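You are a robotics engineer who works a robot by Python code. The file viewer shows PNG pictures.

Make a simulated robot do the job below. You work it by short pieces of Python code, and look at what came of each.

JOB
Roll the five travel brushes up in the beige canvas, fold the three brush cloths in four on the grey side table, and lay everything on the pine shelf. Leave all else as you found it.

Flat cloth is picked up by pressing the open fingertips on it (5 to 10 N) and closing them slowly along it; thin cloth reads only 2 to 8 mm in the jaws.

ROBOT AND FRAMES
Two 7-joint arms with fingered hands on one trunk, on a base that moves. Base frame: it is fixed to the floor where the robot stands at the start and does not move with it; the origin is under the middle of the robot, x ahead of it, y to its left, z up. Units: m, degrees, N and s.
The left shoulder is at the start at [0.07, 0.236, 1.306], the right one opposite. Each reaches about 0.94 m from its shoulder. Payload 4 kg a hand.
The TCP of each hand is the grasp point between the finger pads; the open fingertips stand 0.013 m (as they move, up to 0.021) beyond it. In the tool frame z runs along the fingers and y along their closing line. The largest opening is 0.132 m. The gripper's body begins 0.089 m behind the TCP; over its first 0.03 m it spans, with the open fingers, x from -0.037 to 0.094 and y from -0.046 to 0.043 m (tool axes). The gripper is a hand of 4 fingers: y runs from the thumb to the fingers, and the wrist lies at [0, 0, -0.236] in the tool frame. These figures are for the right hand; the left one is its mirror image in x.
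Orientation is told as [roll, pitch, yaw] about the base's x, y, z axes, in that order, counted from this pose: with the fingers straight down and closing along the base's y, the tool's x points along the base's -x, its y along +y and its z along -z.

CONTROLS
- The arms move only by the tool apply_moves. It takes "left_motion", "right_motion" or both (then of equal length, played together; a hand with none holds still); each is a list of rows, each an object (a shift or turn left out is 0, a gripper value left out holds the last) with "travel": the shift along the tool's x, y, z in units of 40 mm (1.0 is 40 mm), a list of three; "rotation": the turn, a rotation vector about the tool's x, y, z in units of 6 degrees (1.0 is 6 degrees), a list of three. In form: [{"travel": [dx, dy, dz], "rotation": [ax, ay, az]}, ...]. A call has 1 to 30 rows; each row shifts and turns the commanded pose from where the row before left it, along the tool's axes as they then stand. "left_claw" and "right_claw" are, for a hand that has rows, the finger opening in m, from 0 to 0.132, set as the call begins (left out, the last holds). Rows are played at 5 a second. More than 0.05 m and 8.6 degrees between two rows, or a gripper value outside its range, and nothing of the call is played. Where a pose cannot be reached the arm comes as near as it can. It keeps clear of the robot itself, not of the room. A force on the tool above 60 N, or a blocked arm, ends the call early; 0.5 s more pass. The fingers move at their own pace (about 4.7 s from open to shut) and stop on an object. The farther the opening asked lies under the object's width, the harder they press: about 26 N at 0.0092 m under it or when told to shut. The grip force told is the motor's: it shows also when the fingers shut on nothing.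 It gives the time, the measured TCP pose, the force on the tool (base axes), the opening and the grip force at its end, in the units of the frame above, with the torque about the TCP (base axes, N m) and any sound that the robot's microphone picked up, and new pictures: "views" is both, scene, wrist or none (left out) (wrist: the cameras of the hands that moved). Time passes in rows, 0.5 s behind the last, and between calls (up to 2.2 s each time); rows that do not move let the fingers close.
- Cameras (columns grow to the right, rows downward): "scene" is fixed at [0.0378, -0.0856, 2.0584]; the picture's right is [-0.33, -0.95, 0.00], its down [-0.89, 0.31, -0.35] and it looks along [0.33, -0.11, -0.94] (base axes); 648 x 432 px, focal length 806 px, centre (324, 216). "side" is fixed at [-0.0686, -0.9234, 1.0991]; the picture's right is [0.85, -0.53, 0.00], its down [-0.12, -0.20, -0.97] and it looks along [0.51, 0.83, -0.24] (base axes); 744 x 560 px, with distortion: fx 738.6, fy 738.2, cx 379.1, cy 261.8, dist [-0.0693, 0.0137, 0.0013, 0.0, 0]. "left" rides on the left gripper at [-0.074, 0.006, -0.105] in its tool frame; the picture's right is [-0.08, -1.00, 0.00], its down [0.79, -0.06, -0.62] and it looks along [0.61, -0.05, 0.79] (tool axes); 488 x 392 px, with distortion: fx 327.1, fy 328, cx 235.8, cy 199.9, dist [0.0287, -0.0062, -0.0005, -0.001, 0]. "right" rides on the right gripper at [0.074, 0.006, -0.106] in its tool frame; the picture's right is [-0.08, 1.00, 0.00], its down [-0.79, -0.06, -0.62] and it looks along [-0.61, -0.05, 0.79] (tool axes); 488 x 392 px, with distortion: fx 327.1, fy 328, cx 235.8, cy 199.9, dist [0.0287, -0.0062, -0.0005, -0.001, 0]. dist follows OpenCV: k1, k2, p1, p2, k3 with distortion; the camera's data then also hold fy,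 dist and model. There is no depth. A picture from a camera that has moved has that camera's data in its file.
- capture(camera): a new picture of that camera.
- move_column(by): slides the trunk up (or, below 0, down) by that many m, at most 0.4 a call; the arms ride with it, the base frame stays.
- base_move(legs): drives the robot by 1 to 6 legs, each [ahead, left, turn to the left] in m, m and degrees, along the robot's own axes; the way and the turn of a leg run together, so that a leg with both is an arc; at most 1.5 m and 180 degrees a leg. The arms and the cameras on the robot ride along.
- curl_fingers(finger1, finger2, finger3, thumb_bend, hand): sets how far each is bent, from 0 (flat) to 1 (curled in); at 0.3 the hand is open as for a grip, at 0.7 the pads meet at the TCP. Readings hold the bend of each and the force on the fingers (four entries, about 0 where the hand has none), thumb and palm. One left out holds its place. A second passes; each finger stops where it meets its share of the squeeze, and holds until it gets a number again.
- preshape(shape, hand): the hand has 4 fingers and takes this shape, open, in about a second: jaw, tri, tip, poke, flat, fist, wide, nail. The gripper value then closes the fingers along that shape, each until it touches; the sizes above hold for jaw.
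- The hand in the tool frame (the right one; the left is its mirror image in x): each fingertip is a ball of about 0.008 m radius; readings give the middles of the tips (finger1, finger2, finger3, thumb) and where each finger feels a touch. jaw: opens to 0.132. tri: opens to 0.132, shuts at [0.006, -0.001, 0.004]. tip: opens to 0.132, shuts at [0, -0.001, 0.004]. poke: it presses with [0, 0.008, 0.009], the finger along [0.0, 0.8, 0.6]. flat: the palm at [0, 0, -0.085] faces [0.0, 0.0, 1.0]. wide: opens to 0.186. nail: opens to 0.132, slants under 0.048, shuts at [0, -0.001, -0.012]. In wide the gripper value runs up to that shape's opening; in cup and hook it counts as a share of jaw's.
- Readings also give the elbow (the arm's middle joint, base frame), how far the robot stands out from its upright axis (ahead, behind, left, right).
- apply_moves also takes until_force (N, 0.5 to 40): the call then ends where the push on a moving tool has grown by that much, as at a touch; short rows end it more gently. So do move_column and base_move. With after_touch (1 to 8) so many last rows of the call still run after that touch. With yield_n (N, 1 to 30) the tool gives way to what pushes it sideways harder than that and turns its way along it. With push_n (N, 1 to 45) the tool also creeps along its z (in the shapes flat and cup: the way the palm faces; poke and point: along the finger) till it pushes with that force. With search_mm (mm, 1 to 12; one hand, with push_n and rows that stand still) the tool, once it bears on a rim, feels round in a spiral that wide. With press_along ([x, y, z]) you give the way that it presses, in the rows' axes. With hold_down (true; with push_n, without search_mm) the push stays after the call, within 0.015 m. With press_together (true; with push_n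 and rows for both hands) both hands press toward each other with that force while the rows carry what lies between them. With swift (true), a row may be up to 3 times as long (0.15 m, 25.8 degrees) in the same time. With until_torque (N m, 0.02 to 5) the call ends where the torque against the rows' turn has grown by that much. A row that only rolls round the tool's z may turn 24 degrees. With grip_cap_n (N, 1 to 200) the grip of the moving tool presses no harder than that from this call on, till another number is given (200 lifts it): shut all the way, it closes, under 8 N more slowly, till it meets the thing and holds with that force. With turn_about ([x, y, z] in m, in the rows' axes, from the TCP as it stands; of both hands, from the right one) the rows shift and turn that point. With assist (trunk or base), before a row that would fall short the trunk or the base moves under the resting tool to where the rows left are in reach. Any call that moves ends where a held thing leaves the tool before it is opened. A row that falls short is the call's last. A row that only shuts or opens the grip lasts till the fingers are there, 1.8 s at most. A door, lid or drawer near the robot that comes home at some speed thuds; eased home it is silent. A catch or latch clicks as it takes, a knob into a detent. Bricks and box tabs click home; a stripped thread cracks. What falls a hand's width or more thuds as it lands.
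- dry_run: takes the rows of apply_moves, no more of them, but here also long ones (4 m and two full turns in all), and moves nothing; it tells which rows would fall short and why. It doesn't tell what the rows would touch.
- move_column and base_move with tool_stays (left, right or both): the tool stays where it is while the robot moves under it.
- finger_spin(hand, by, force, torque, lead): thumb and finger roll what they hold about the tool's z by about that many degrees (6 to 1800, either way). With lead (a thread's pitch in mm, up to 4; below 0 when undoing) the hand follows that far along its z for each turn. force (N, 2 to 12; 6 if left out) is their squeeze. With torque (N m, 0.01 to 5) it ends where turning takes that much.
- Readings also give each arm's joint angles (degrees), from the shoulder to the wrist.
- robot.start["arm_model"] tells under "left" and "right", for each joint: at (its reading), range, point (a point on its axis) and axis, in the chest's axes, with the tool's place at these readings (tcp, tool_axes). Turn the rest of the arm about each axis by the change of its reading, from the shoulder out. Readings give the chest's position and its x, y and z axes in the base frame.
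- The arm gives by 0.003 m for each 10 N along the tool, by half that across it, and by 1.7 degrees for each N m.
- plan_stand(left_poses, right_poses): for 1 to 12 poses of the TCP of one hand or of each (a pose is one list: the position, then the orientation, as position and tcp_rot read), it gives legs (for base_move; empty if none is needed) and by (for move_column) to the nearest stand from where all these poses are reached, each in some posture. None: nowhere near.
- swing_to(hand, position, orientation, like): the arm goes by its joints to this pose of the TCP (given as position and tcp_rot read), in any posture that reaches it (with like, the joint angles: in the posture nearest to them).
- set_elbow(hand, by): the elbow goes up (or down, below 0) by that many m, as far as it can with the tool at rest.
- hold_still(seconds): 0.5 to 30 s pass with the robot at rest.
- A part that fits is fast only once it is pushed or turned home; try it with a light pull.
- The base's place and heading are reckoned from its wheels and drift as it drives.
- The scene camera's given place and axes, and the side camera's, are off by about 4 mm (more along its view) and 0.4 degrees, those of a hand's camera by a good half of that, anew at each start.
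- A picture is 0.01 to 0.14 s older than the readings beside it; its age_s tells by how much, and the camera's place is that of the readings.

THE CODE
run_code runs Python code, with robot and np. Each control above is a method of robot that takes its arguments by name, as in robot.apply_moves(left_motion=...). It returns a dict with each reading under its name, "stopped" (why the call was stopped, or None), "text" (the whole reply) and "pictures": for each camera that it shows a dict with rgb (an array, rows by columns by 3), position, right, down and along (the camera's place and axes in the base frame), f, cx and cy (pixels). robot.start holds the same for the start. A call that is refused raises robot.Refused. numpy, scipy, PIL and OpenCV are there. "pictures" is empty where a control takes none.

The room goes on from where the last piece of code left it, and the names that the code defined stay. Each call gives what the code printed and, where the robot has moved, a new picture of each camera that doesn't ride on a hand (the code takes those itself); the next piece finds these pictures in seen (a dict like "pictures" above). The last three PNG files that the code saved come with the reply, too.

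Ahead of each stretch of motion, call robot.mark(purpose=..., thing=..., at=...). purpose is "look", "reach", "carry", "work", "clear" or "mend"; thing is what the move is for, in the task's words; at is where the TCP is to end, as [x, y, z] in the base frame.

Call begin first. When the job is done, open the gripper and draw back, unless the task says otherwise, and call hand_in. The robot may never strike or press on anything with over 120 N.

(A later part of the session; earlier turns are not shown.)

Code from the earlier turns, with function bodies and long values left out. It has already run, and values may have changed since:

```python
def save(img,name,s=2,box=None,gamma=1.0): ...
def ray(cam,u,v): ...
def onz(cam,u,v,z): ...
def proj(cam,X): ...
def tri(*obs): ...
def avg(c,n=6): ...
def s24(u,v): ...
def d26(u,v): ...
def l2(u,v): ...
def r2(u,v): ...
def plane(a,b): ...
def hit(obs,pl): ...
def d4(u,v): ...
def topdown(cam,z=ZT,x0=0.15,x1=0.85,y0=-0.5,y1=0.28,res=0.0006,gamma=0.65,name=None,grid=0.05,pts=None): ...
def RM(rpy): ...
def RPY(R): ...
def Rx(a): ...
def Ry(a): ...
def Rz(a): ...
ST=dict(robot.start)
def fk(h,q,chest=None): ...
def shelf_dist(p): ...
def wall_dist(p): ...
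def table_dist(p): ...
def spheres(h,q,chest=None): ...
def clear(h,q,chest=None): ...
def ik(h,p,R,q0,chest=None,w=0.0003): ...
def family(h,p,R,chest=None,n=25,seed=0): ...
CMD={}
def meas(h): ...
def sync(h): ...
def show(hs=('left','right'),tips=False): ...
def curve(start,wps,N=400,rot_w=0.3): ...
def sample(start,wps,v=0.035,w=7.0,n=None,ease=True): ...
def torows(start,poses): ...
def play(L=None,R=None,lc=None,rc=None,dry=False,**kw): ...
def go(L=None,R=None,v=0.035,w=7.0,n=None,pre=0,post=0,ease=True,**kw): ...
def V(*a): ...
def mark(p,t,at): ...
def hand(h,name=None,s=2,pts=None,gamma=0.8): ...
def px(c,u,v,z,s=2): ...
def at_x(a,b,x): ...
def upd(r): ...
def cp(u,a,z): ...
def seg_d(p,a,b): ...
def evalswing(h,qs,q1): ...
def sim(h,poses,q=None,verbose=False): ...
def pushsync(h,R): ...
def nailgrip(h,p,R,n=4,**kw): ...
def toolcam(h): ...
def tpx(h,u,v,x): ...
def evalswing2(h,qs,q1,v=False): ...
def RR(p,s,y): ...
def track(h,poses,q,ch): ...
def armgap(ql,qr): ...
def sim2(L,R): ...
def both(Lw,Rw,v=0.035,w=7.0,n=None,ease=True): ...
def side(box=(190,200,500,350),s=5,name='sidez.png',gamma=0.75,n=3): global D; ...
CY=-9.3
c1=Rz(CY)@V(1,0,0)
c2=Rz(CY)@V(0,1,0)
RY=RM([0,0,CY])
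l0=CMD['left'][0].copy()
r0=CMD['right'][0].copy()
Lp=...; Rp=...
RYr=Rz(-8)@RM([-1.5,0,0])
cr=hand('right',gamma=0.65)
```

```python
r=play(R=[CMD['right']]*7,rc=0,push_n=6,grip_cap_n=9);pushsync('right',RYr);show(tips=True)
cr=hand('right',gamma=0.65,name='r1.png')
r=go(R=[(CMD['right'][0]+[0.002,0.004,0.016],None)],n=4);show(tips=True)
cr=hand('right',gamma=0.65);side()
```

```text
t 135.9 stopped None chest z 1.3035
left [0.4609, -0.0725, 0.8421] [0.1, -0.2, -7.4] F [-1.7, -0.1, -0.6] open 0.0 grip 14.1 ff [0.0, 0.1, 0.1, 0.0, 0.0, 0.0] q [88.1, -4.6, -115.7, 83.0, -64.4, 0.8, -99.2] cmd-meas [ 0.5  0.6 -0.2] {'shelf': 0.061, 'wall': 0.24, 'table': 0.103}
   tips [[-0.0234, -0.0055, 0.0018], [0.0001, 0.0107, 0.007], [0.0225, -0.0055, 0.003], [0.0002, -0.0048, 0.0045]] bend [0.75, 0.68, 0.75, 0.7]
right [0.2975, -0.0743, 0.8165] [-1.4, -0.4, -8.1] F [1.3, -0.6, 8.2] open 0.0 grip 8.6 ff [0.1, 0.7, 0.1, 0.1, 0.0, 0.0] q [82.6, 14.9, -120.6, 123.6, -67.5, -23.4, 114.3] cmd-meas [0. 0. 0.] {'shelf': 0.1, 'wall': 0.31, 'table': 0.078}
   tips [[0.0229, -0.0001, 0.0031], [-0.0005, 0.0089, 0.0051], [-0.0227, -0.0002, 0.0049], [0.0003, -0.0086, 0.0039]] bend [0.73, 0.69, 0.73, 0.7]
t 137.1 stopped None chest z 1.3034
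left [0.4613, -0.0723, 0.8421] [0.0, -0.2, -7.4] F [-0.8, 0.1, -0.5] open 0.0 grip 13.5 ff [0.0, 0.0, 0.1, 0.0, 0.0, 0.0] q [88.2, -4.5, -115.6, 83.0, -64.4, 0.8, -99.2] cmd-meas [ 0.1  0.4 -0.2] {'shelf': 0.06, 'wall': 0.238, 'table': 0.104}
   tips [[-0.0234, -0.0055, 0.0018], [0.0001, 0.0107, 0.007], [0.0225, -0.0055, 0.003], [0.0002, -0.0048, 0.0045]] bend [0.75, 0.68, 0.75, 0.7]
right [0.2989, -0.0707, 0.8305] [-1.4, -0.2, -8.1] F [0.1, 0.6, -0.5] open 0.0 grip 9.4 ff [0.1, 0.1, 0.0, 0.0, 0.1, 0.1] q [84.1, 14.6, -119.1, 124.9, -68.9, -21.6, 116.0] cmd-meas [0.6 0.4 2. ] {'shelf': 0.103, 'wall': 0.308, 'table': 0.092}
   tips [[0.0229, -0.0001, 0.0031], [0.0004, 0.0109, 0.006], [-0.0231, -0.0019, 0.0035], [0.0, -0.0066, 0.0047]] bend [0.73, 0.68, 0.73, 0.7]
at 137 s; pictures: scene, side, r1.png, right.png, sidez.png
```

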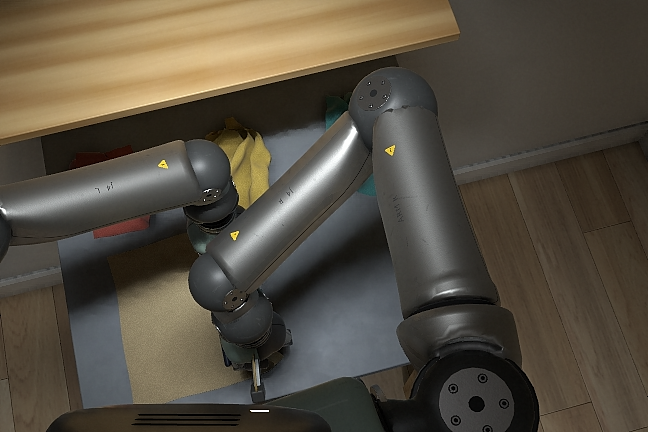

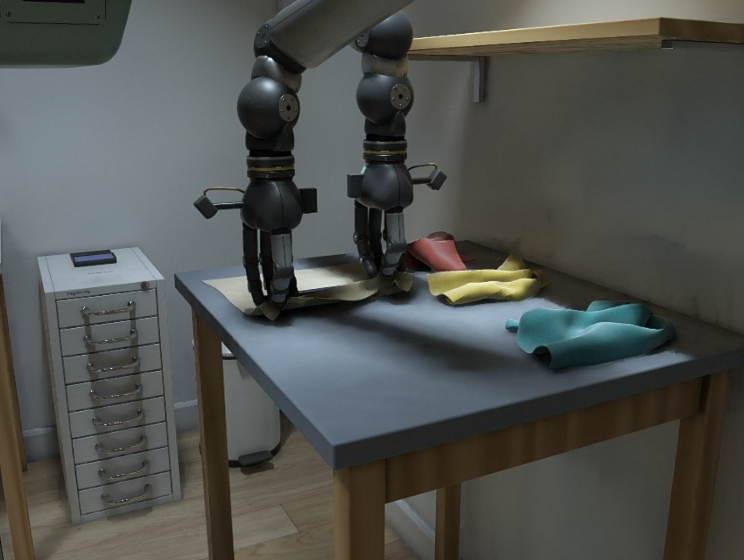

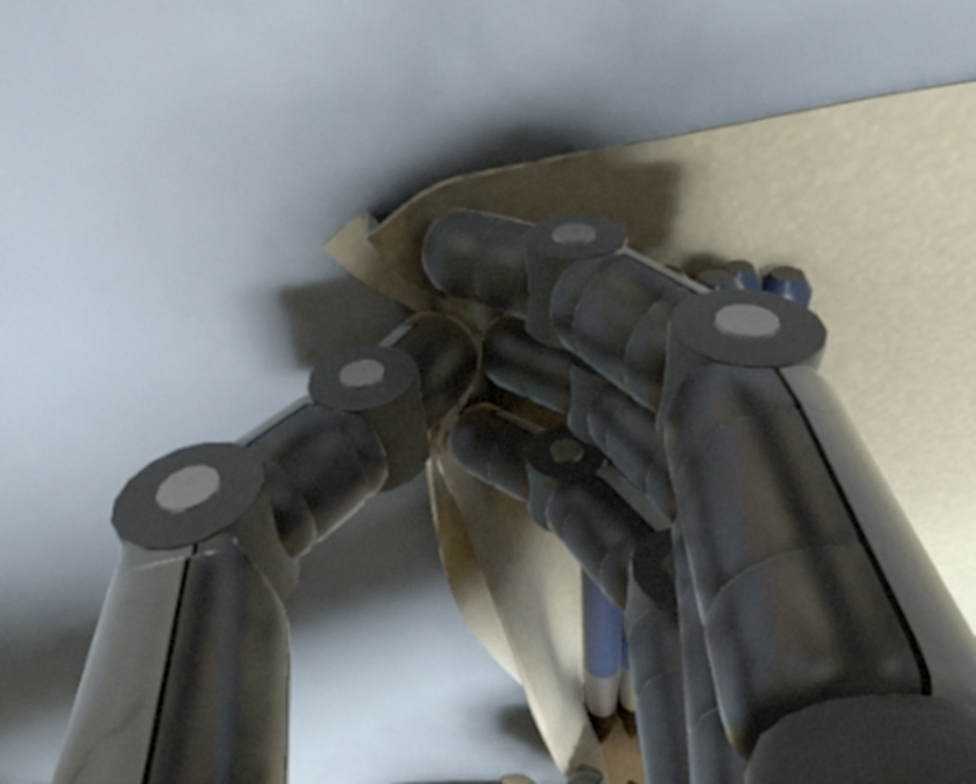

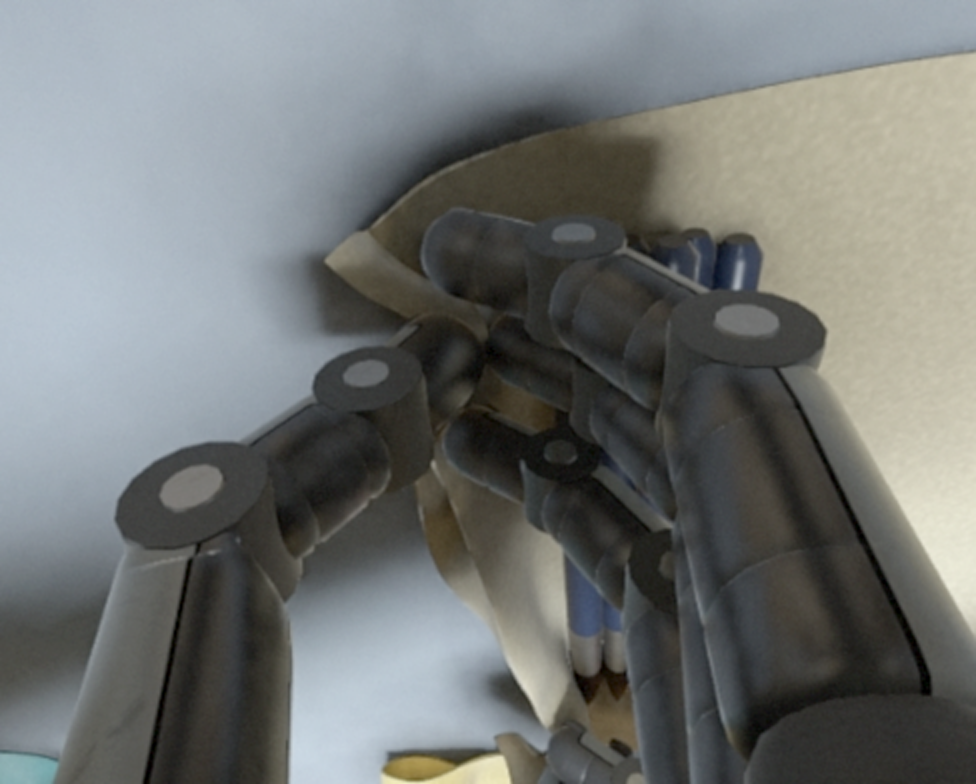

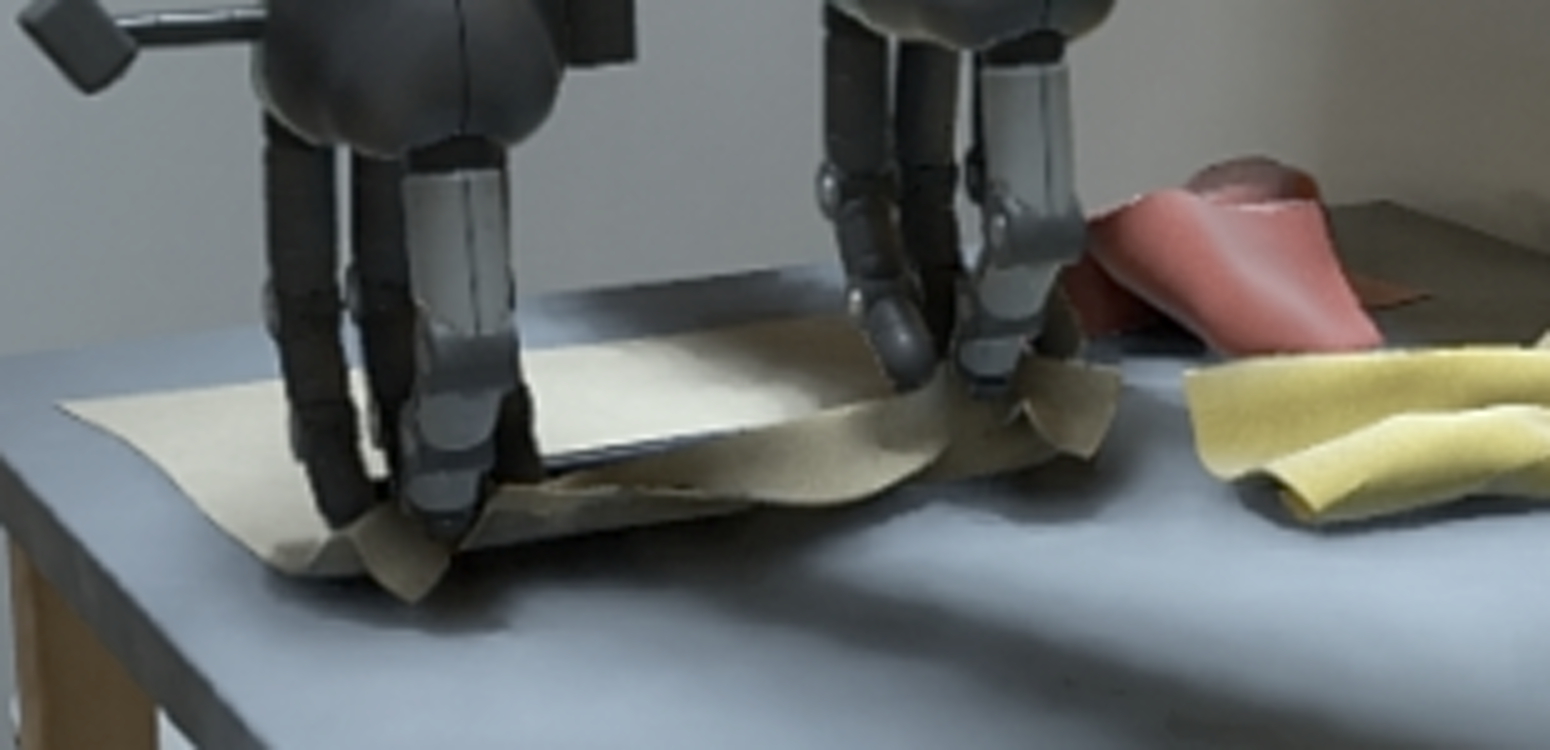

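```python
print('front butt',px(cr,740,248,0.807),'rear brush',px(cr,568,580,0.808),px(cr,571,636,0.808),'tips',px(cr,590,700,0.808),px(cr,620,700,0.808))
S=avg('scene',3);topdown(S,z=0.803,name='top.png',x0=0.22,x1=0.56,y0=-0.2,y1=0.2,res=0.0004);
cl=hand('left',gamma=0.65)
```

```text
front butt [ 0.2964 -0.0136  0.807 ] rear brush [ 0.4007 -0.0632  0.808 ] [ 0.432  -0.0662  0.808 ] tips [ 0.4764 -0.0646  0.808 ] [ 0.4783 -0.0533  0.808 ]
at 137 s; pictures: top.png, left.png
```

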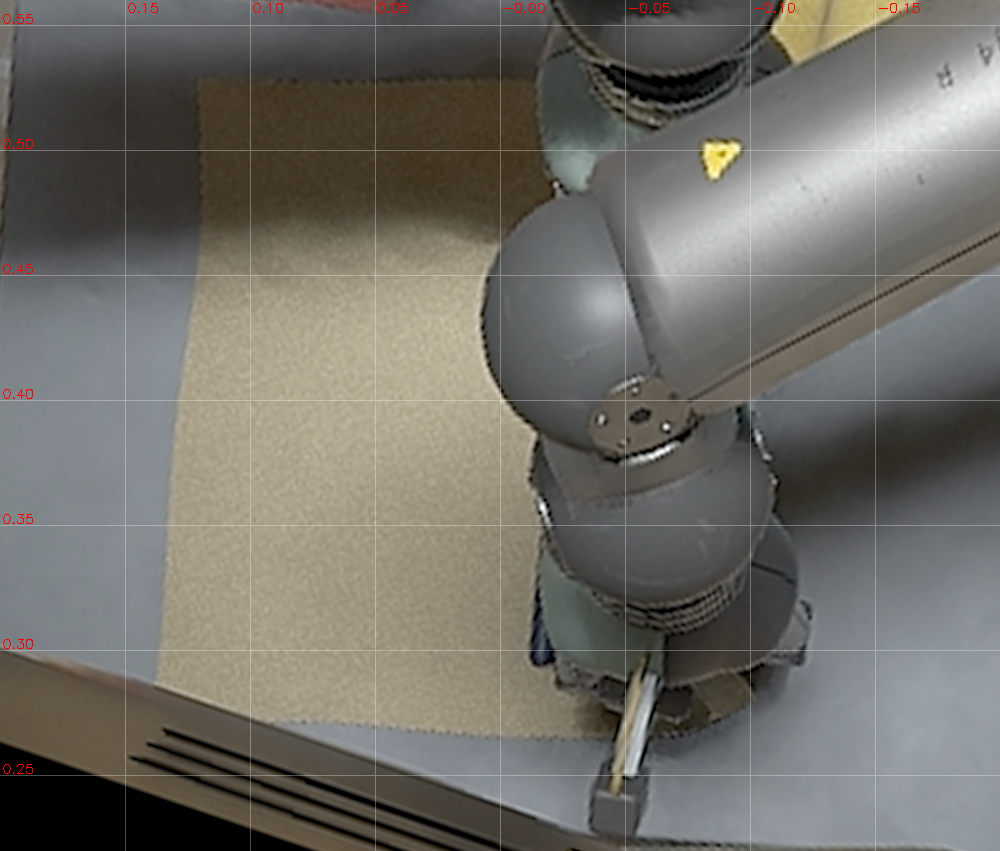

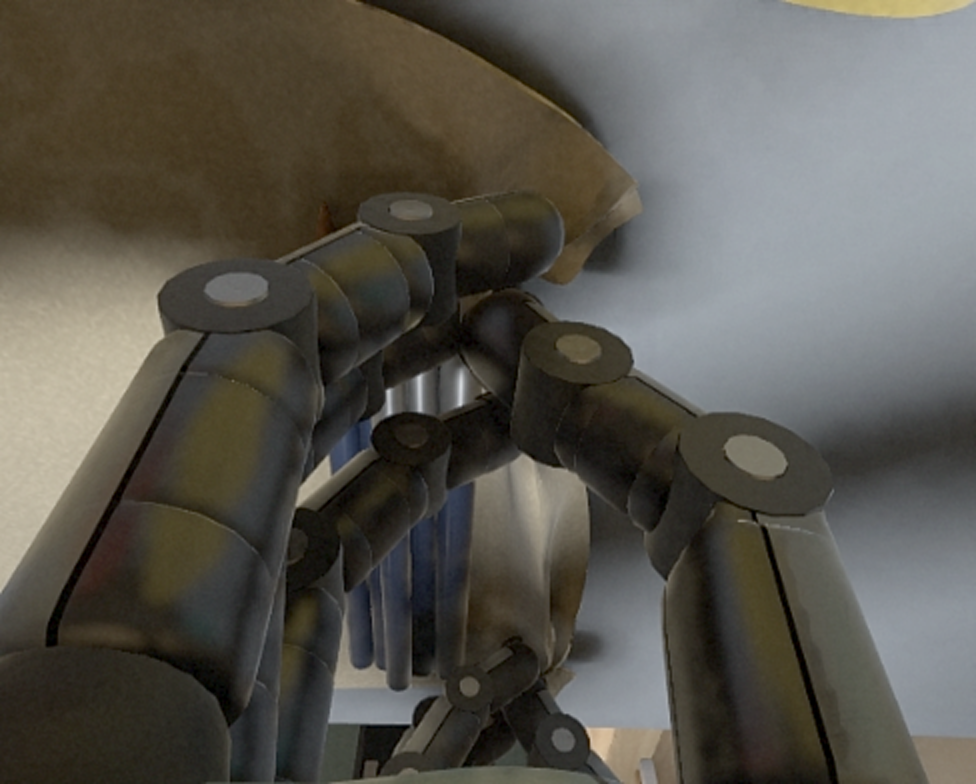

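```python
for h in ['left','right']: CMD[h]=(meas(h)[0],CMD[h][1])
CY=-5;c1=Rz(CY)@V(1,0,0);c2=Rz(CY)@V(0,1,0);RY=RM([0,0,CY])
mark('work','beige canvas over the brushes',[0.305,-0.01,0.836])
Lp,Rp=both([(V(0.461,-0.068,0.8425),RY),(V(0.462,-0.045,0.841),RY)],[(V(0.3025,-0.055,0.8415),RY),(V(0.3065,-0.026,0.841),RY)],n=8)
r=play(Lp,Rp);show(tips=True)
cl=hand('left',gamma=0.65);cr=hand('right',gamma=0.65);side()
```

```text
t 139.3 stopped None chest z 1.3034
left [0.4622, -0.0447, 0.8408] [0.1, 0.0, -5.2] F [-0.7, 0.2, -0.3] open 0.0 grip 14.4 ff [0.1, 0.0, 0.1, 0.0, 0.0, 0.0] q [88.3, -0.2, -115.8, 87.0, -64.2, -0.6, -97.7] cmd-meas [-0.2 -0.3  0.2] {'shelf': 0.059, 'wall': 0.24, 'table': 0.102}
   tips [[-0.0234, -0.0055, 0.0018], [0.0001, 0.0107, 0.007], [0.0225, -0.0055, 0.003], [0.0002, -0.0048, 0.0045]] bend [0.75, 0.68, 0.75, 0.7]
right [0.3061, -0.0255, 0.8415] [-0.2, -0.2, -5.1] F [0.0, -0.2, -0.3] open 0.0 grip 9.1 ff [0.1, 0.1, 0.0, 0.0, 0.1, 0.0] q [84.4, 9.0, -115.6, 121.1, -70.1, -18.5, 115.3] cmd-meas [ 0.4 -0.5 -0.5] {'shelf': 0.102, 'wall': 0.306, 'table': 0.103}
   tips [[0.0229, -0.0001, 0.0031], [0.0004, 0.0109, 0.006], [-0.0226, -0.0032, 0.0041], [-0.0002, -0.0065, 0.003]] bend [0.73, 0.68, 0.74, 0.7]
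at 139 s; pictures: scene, side, left.png, right.png, sidez.png
```

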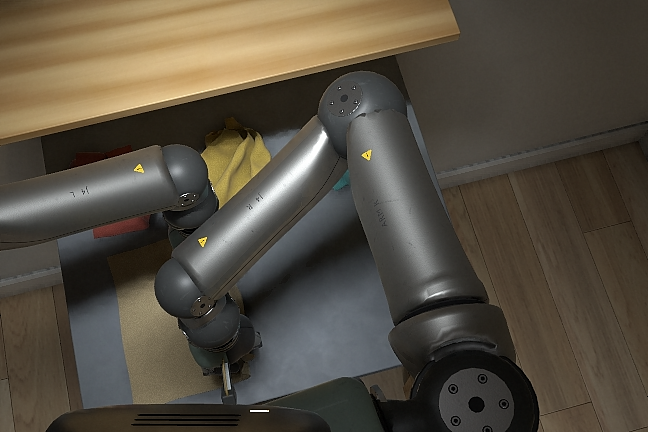

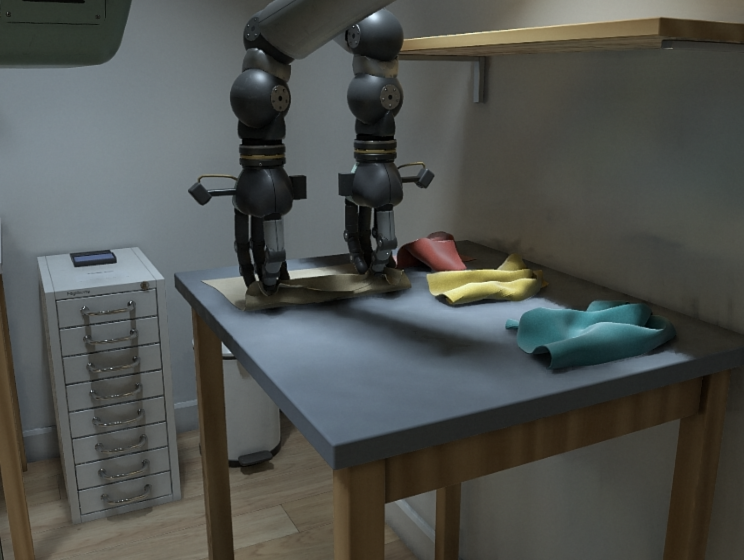

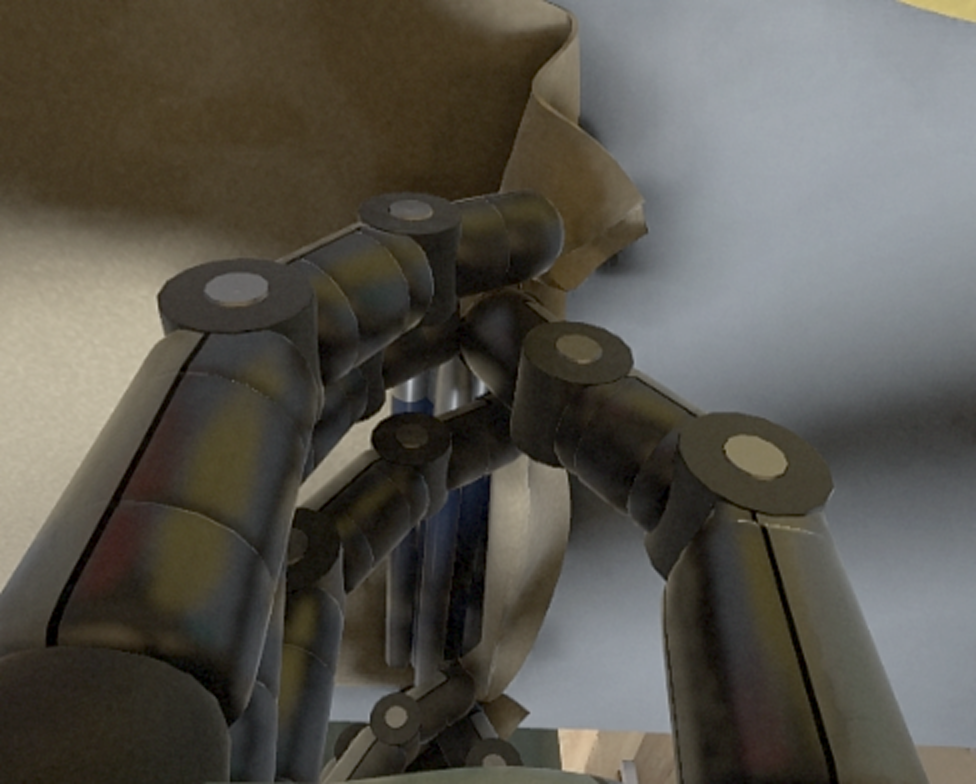

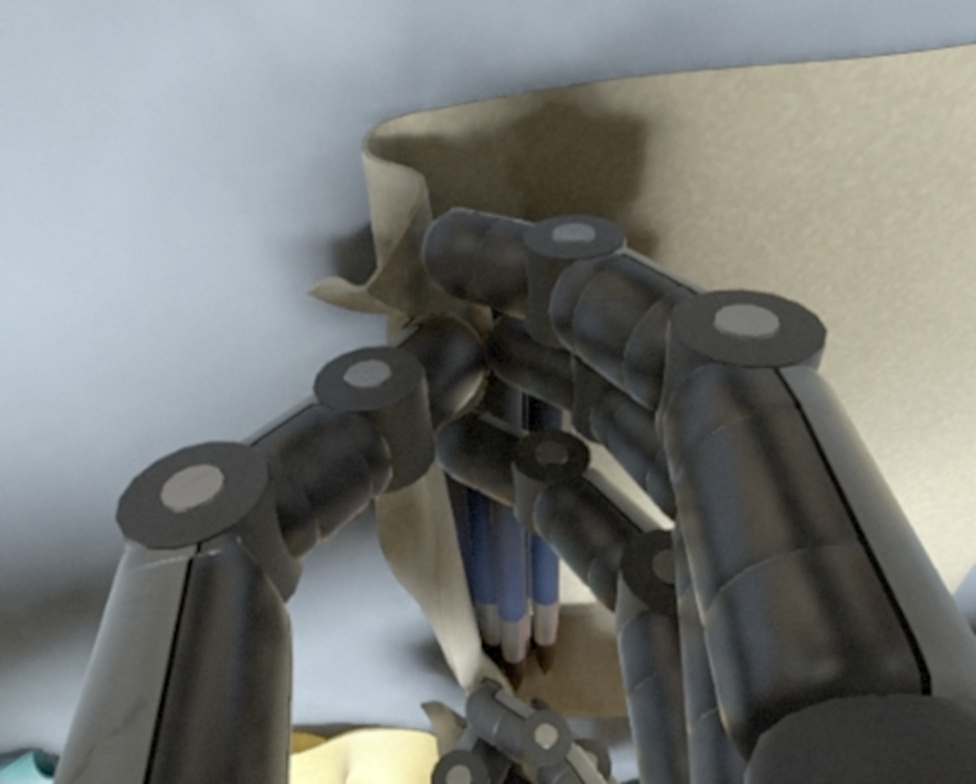

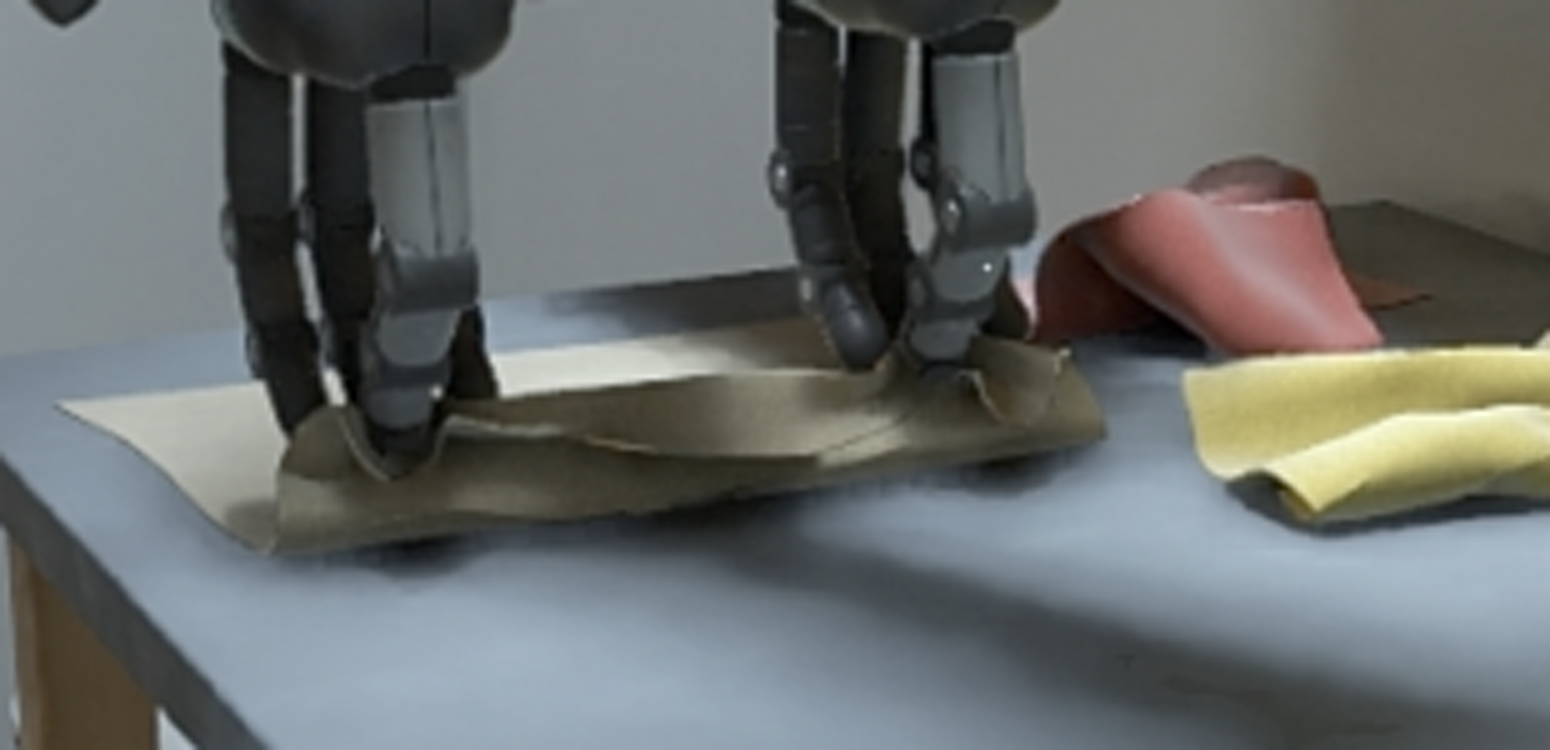

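```python
print('R front face',px(cr,560,560,0.807),px(cr,557,640,0.807),'L front face',px(cl,392,400,0.807),px(cl,386,660,0.807))
RT=Rz(CY)@RM([-18,0,0])
Lp,Rp=both([(V(0.4635,-0.028,0.839),Rz(CY)@RM([-10,0,0])),(V(0.464,-0.017,0.833),RT)],[(V(0.308,-0.009,0.839),Rz(CY)@RM([-10,0,0])),(V(0.309,0.002,0.833),RT)],n=7)
sim2(Lp,Rp);r=play(Lp,Rp,dry=True)
```

```text
R front face [ 0.4133 -0.0139  0.807 ] [ 0.4611 -0.0191  0.807 ] L front face [ 0.4273 -0.0229  0.807 ] [ 0.2995 -0.0096  0.807 ]
gap 0.027 shelf 0.051 table 0.088 err 0.0 [  84.   19. -115.   97.  -47.   -2. -110.] [  83.  -11. -117.  101.  -82.   -3.  118.]
every row is in reach
left fingertips at the last pose, as now bent (base frame): [[0.486, -0.024, 0.832], [0.465, -0.01, 0.823], [0.441, -0.02, 0.832], [0.463, -0.023, 0.831]]
right fingertips at the last pose, as now bent (base frame): [[0.286, 0.003, 0.83], [0.31, 0.01, 0.824], [0.331, -0.004, 0.83], [0.308, -0.005, 0.832]]
at 139 s; pictures: scene, side
```

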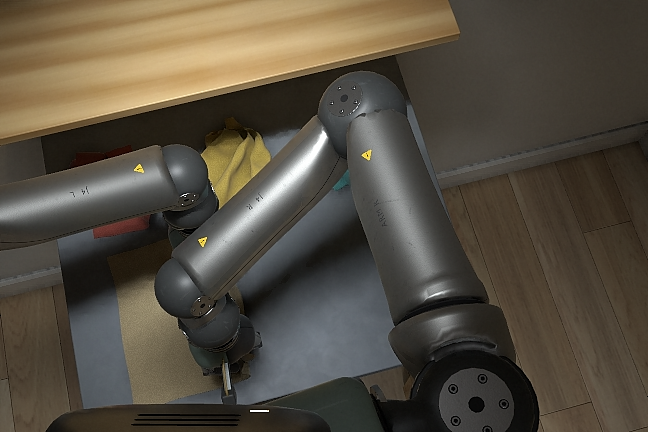

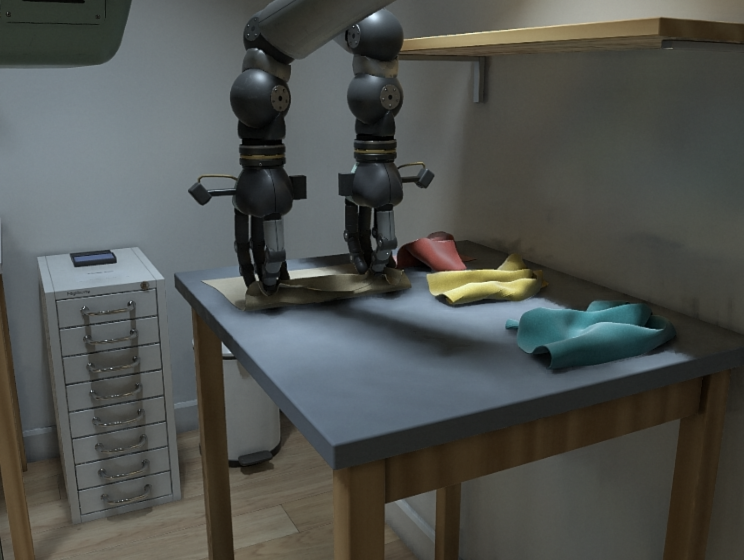

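```python
r=play(Lp,Rp);show(tips=True)
cl=hand('left',gamma=0.65);cr=hand('right',gamma=0.65);side()
```

```text
t 142.0 stopped None chest z 1.3052
left [0.4637, -0.0168, 0.8328] [-18.1, -0.1, -5.1] F [0.2, 0.8, 0.3] open 0.0 grip 14.0 ff [0.1, 0.0, 0.0, 0.0, 0.0, 0.1] q [84.4, 19.4, -114.9, 97.5, -46.8, -3.1, -109.6] cmd-meas [ 0.3 -0.2  0.2] {'shelf': 0.055, 'wall': 0.24, 'table': 0.089}
   tips [[-0.0234, -0.0055, 0.0018], [0.0002, 0.0115, 0.0069], [0.0225, -0.0055, 0.003], [0.0002, -0.0048, 0.0045]] bend [0.75, 0.68, 0.76, 0.7]
right [0.3086, 0.0022, 0.8334] [-17.8, -0.1, -5.0] F [-0.6, 0.6, 0.9] open 0.0 grip 8.6 ff [0.0, 0.0, 0.0, 0.0, 0.0, 0.1] q [88.6, -13.7, -121.9, 102.5, -74.8, 0.8, 120.5] cmd-meas [ 0.4 -0.2 -0.4] {'shelf': 0.136, 'wall': 0.329, 'table': 0.089}
   tips [[0.0229, -0.0001, 0.0031], [0.0004, 0.0109, 0.006], [-0.023, -0.003, 0.003], [-0.0002, -0.0065, 0.003]] bend [0.73, 0.68, 0.74, 0.7]
at 142 s; pictures: scene, side, left.png, right.png, sidez.png
```

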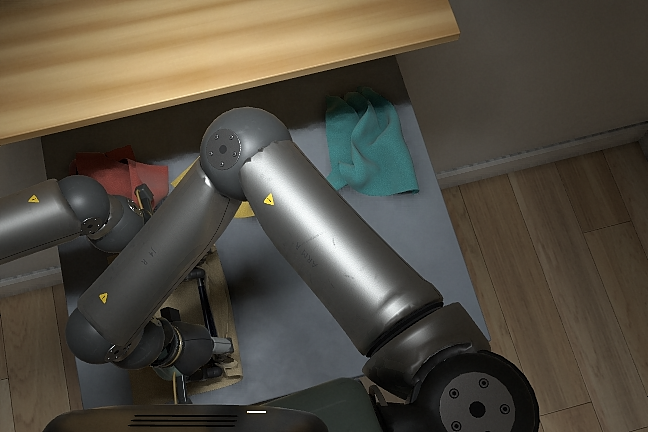

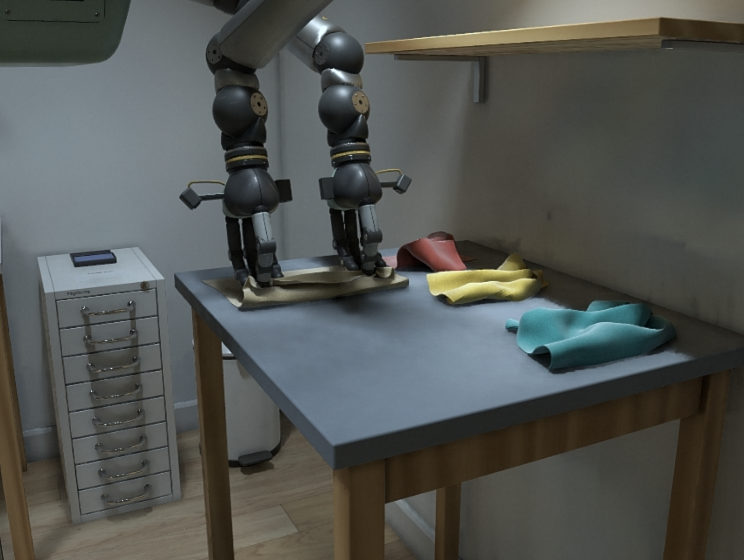

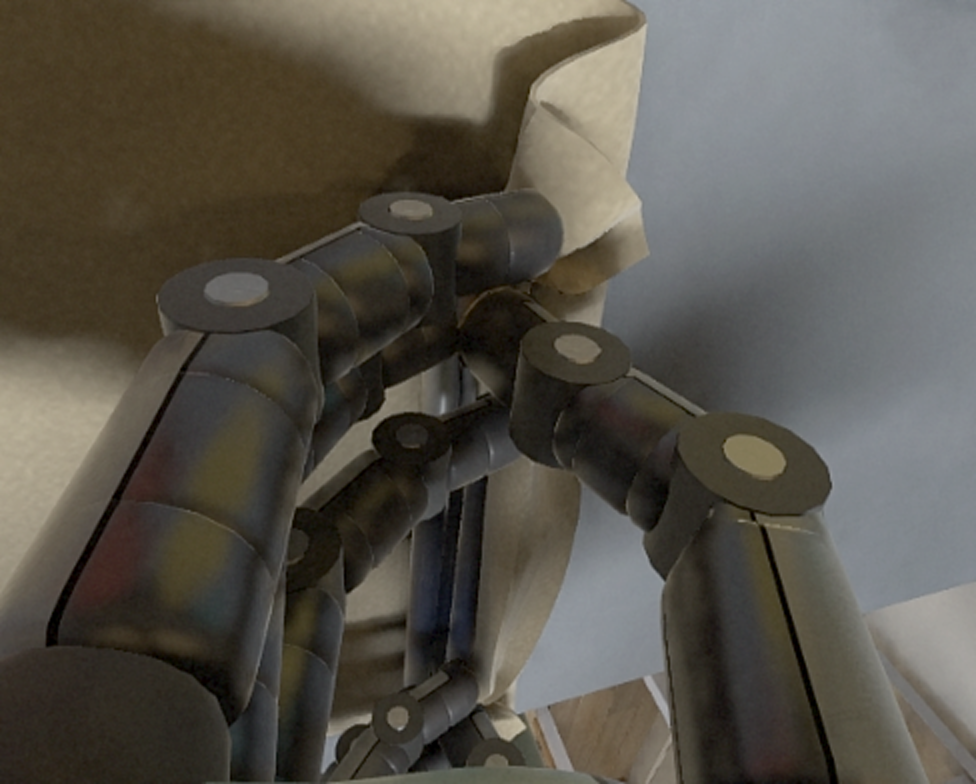

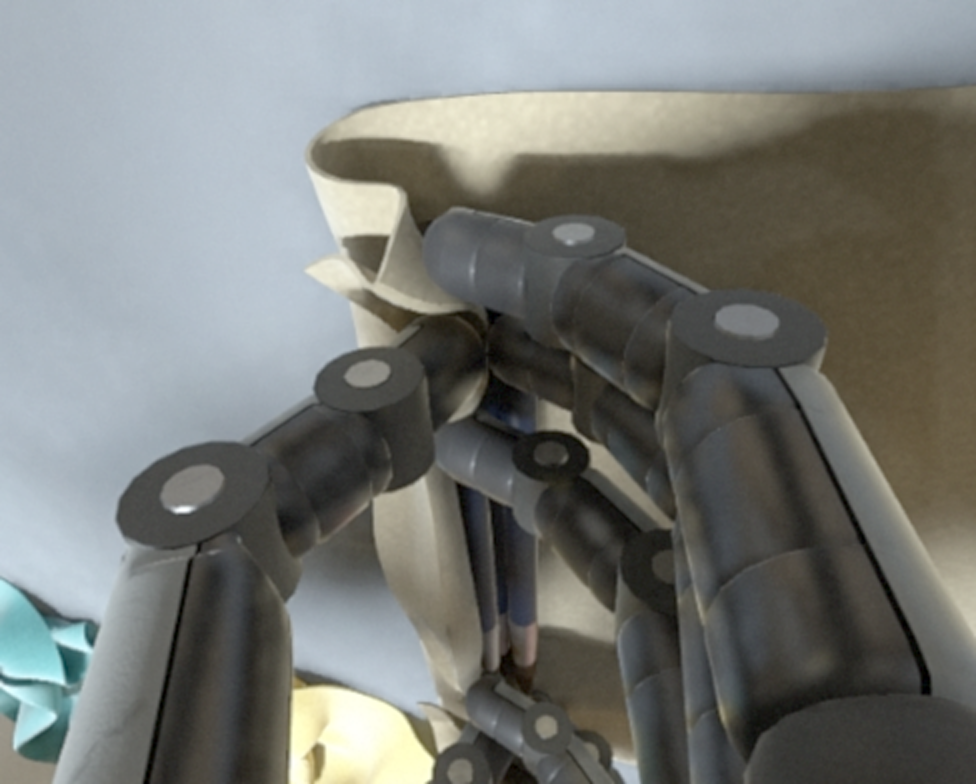

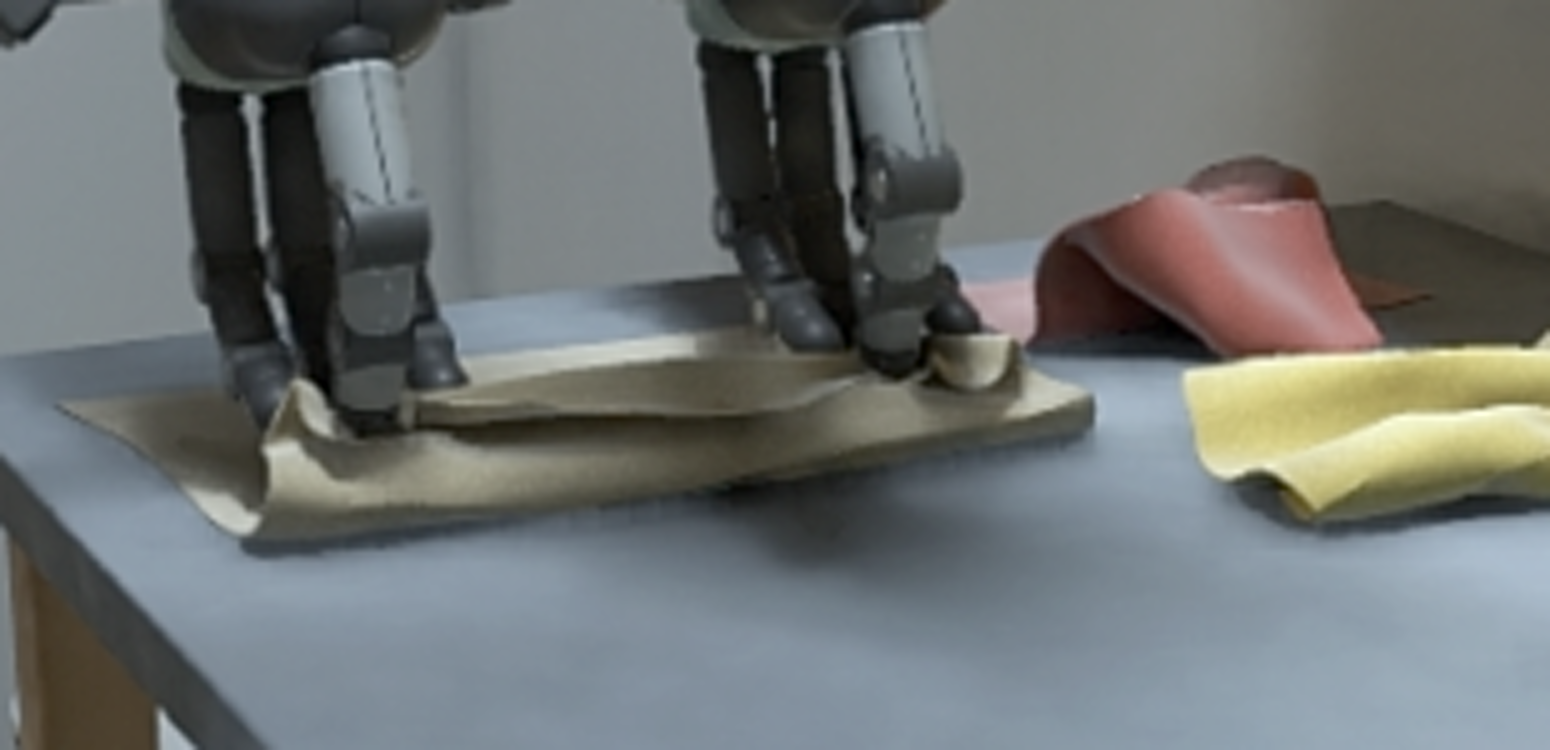

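```python
print('R front face',px(cr,537,520,0.808),px(cr,535,640,0.808),'L front face',px(cl,412,530,0.808),px(cl,405,680,0.808))
lp=CMD['left'][0].copy();rp=CMD['right'][0].copy()
Lp,Rp=both([(lp+0.016*c2+[0,0,-0.004],Rz(CY)@RM([-32,0,0])),(lp+0.027*c2+[0,0,-0.011],Rz(CY)@RM([-45,0,0]))],[(rp+0.016*c2+[0,0,-0.003],Rz(CY)@RM([-20,0,0])),(rp+0.027*c2+[0,0,-0.010],Rz(CY)@RM([-21,0,0]))],n=7)
sim2(Lp,Rp);r=play(Lp,Rp,dry=True)
if 'every row' in r['text']:
    r=play(Lp,Rp);show(tips=True)
    cl=hand('left',gamma=0.65);cr=hand('right',gamma=0.65);side()
```

```text
R front face [0.3803 0.0015 0.808 ] [ 0.4428 -0.0058  0.808 ] L front face [ 0.3891 -0.0061  0.808 ] [0.3072 0.002  0.808 ]
gap 0.057 shelf 0.053 table 0.05 err 0.0 [  73.   37. -114.   95.  -23.   13. -130.] [  87.  -20. -123.   92.  -76.    5.  117.]
every row is in reach
left fingertips at the last pose, as now bent (base frame): [[0.489, 0.003, 0.824], [0.467, 0.013, 0.809], [0.443, 0.007, 0.824], [0.466, 0.004, 0.823]]
right fingertips at the last pose, as now bent (base frame): [[0.288, 0.03, 0.82], [0.312, 0.036, 0.814], [0.334, 0.023, 0.821], [0.311, 0.021, 0.823]]
t 143.8 stopped None chest z 1.3055
left [0.4666, 0.0103, 0.8228] [-45.2, -0.2, -5.2] F [0.6, 0.5, 3.3] open 0.0 grip 14.2 ff [0.0, 0.4, 0.1, 0.0, 0.1, 0.0] q [72.9, 37.7, -113.3, 95.4, -22.8, 13.2, -130.6] cmd-meas [-0.2 -0.4 -0.8] {'shelf': 0.11, 'wall': 0.238, 'table': 0.052}
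   tips [[-0.0234, -0.0055, 0.0018], [0.0002, 0.0115, 0.0069], [0.0225, -0.0055, 0.003], [-0.0002, -0.0039, 0.0027]] bend [0.75, 0.67, 0.76, 0.7]
right [0.3114, 0.0293, 0.8227] [-20.9, -0.1, -5.1] F [0.3, 0.2, 0.1] open 0.0 grip 9.2 ff [0.0, 0.1, 0.0, 0.0, 0.1, 0.0] q [86.3, -20.3, -123.0, 92.5, -76.9, 4.7, 117.6] cmd-meas [-0.  -0.4  0.3] {'shelf': 0.145, 'wall': 0.349, 'table': 0.077}
   tips [[0.0229, -0.0001, 0.0031], [-0.0004, 0.0109, 0.0078], [-0.023, -0.003, 0.003], [-0.0002, -0.0065, 0.003]] bend [0.73, 0.68, 0.74, 0.7]
at 144 s; pictures: scene, side, left.png, right.png, sidez.png
```

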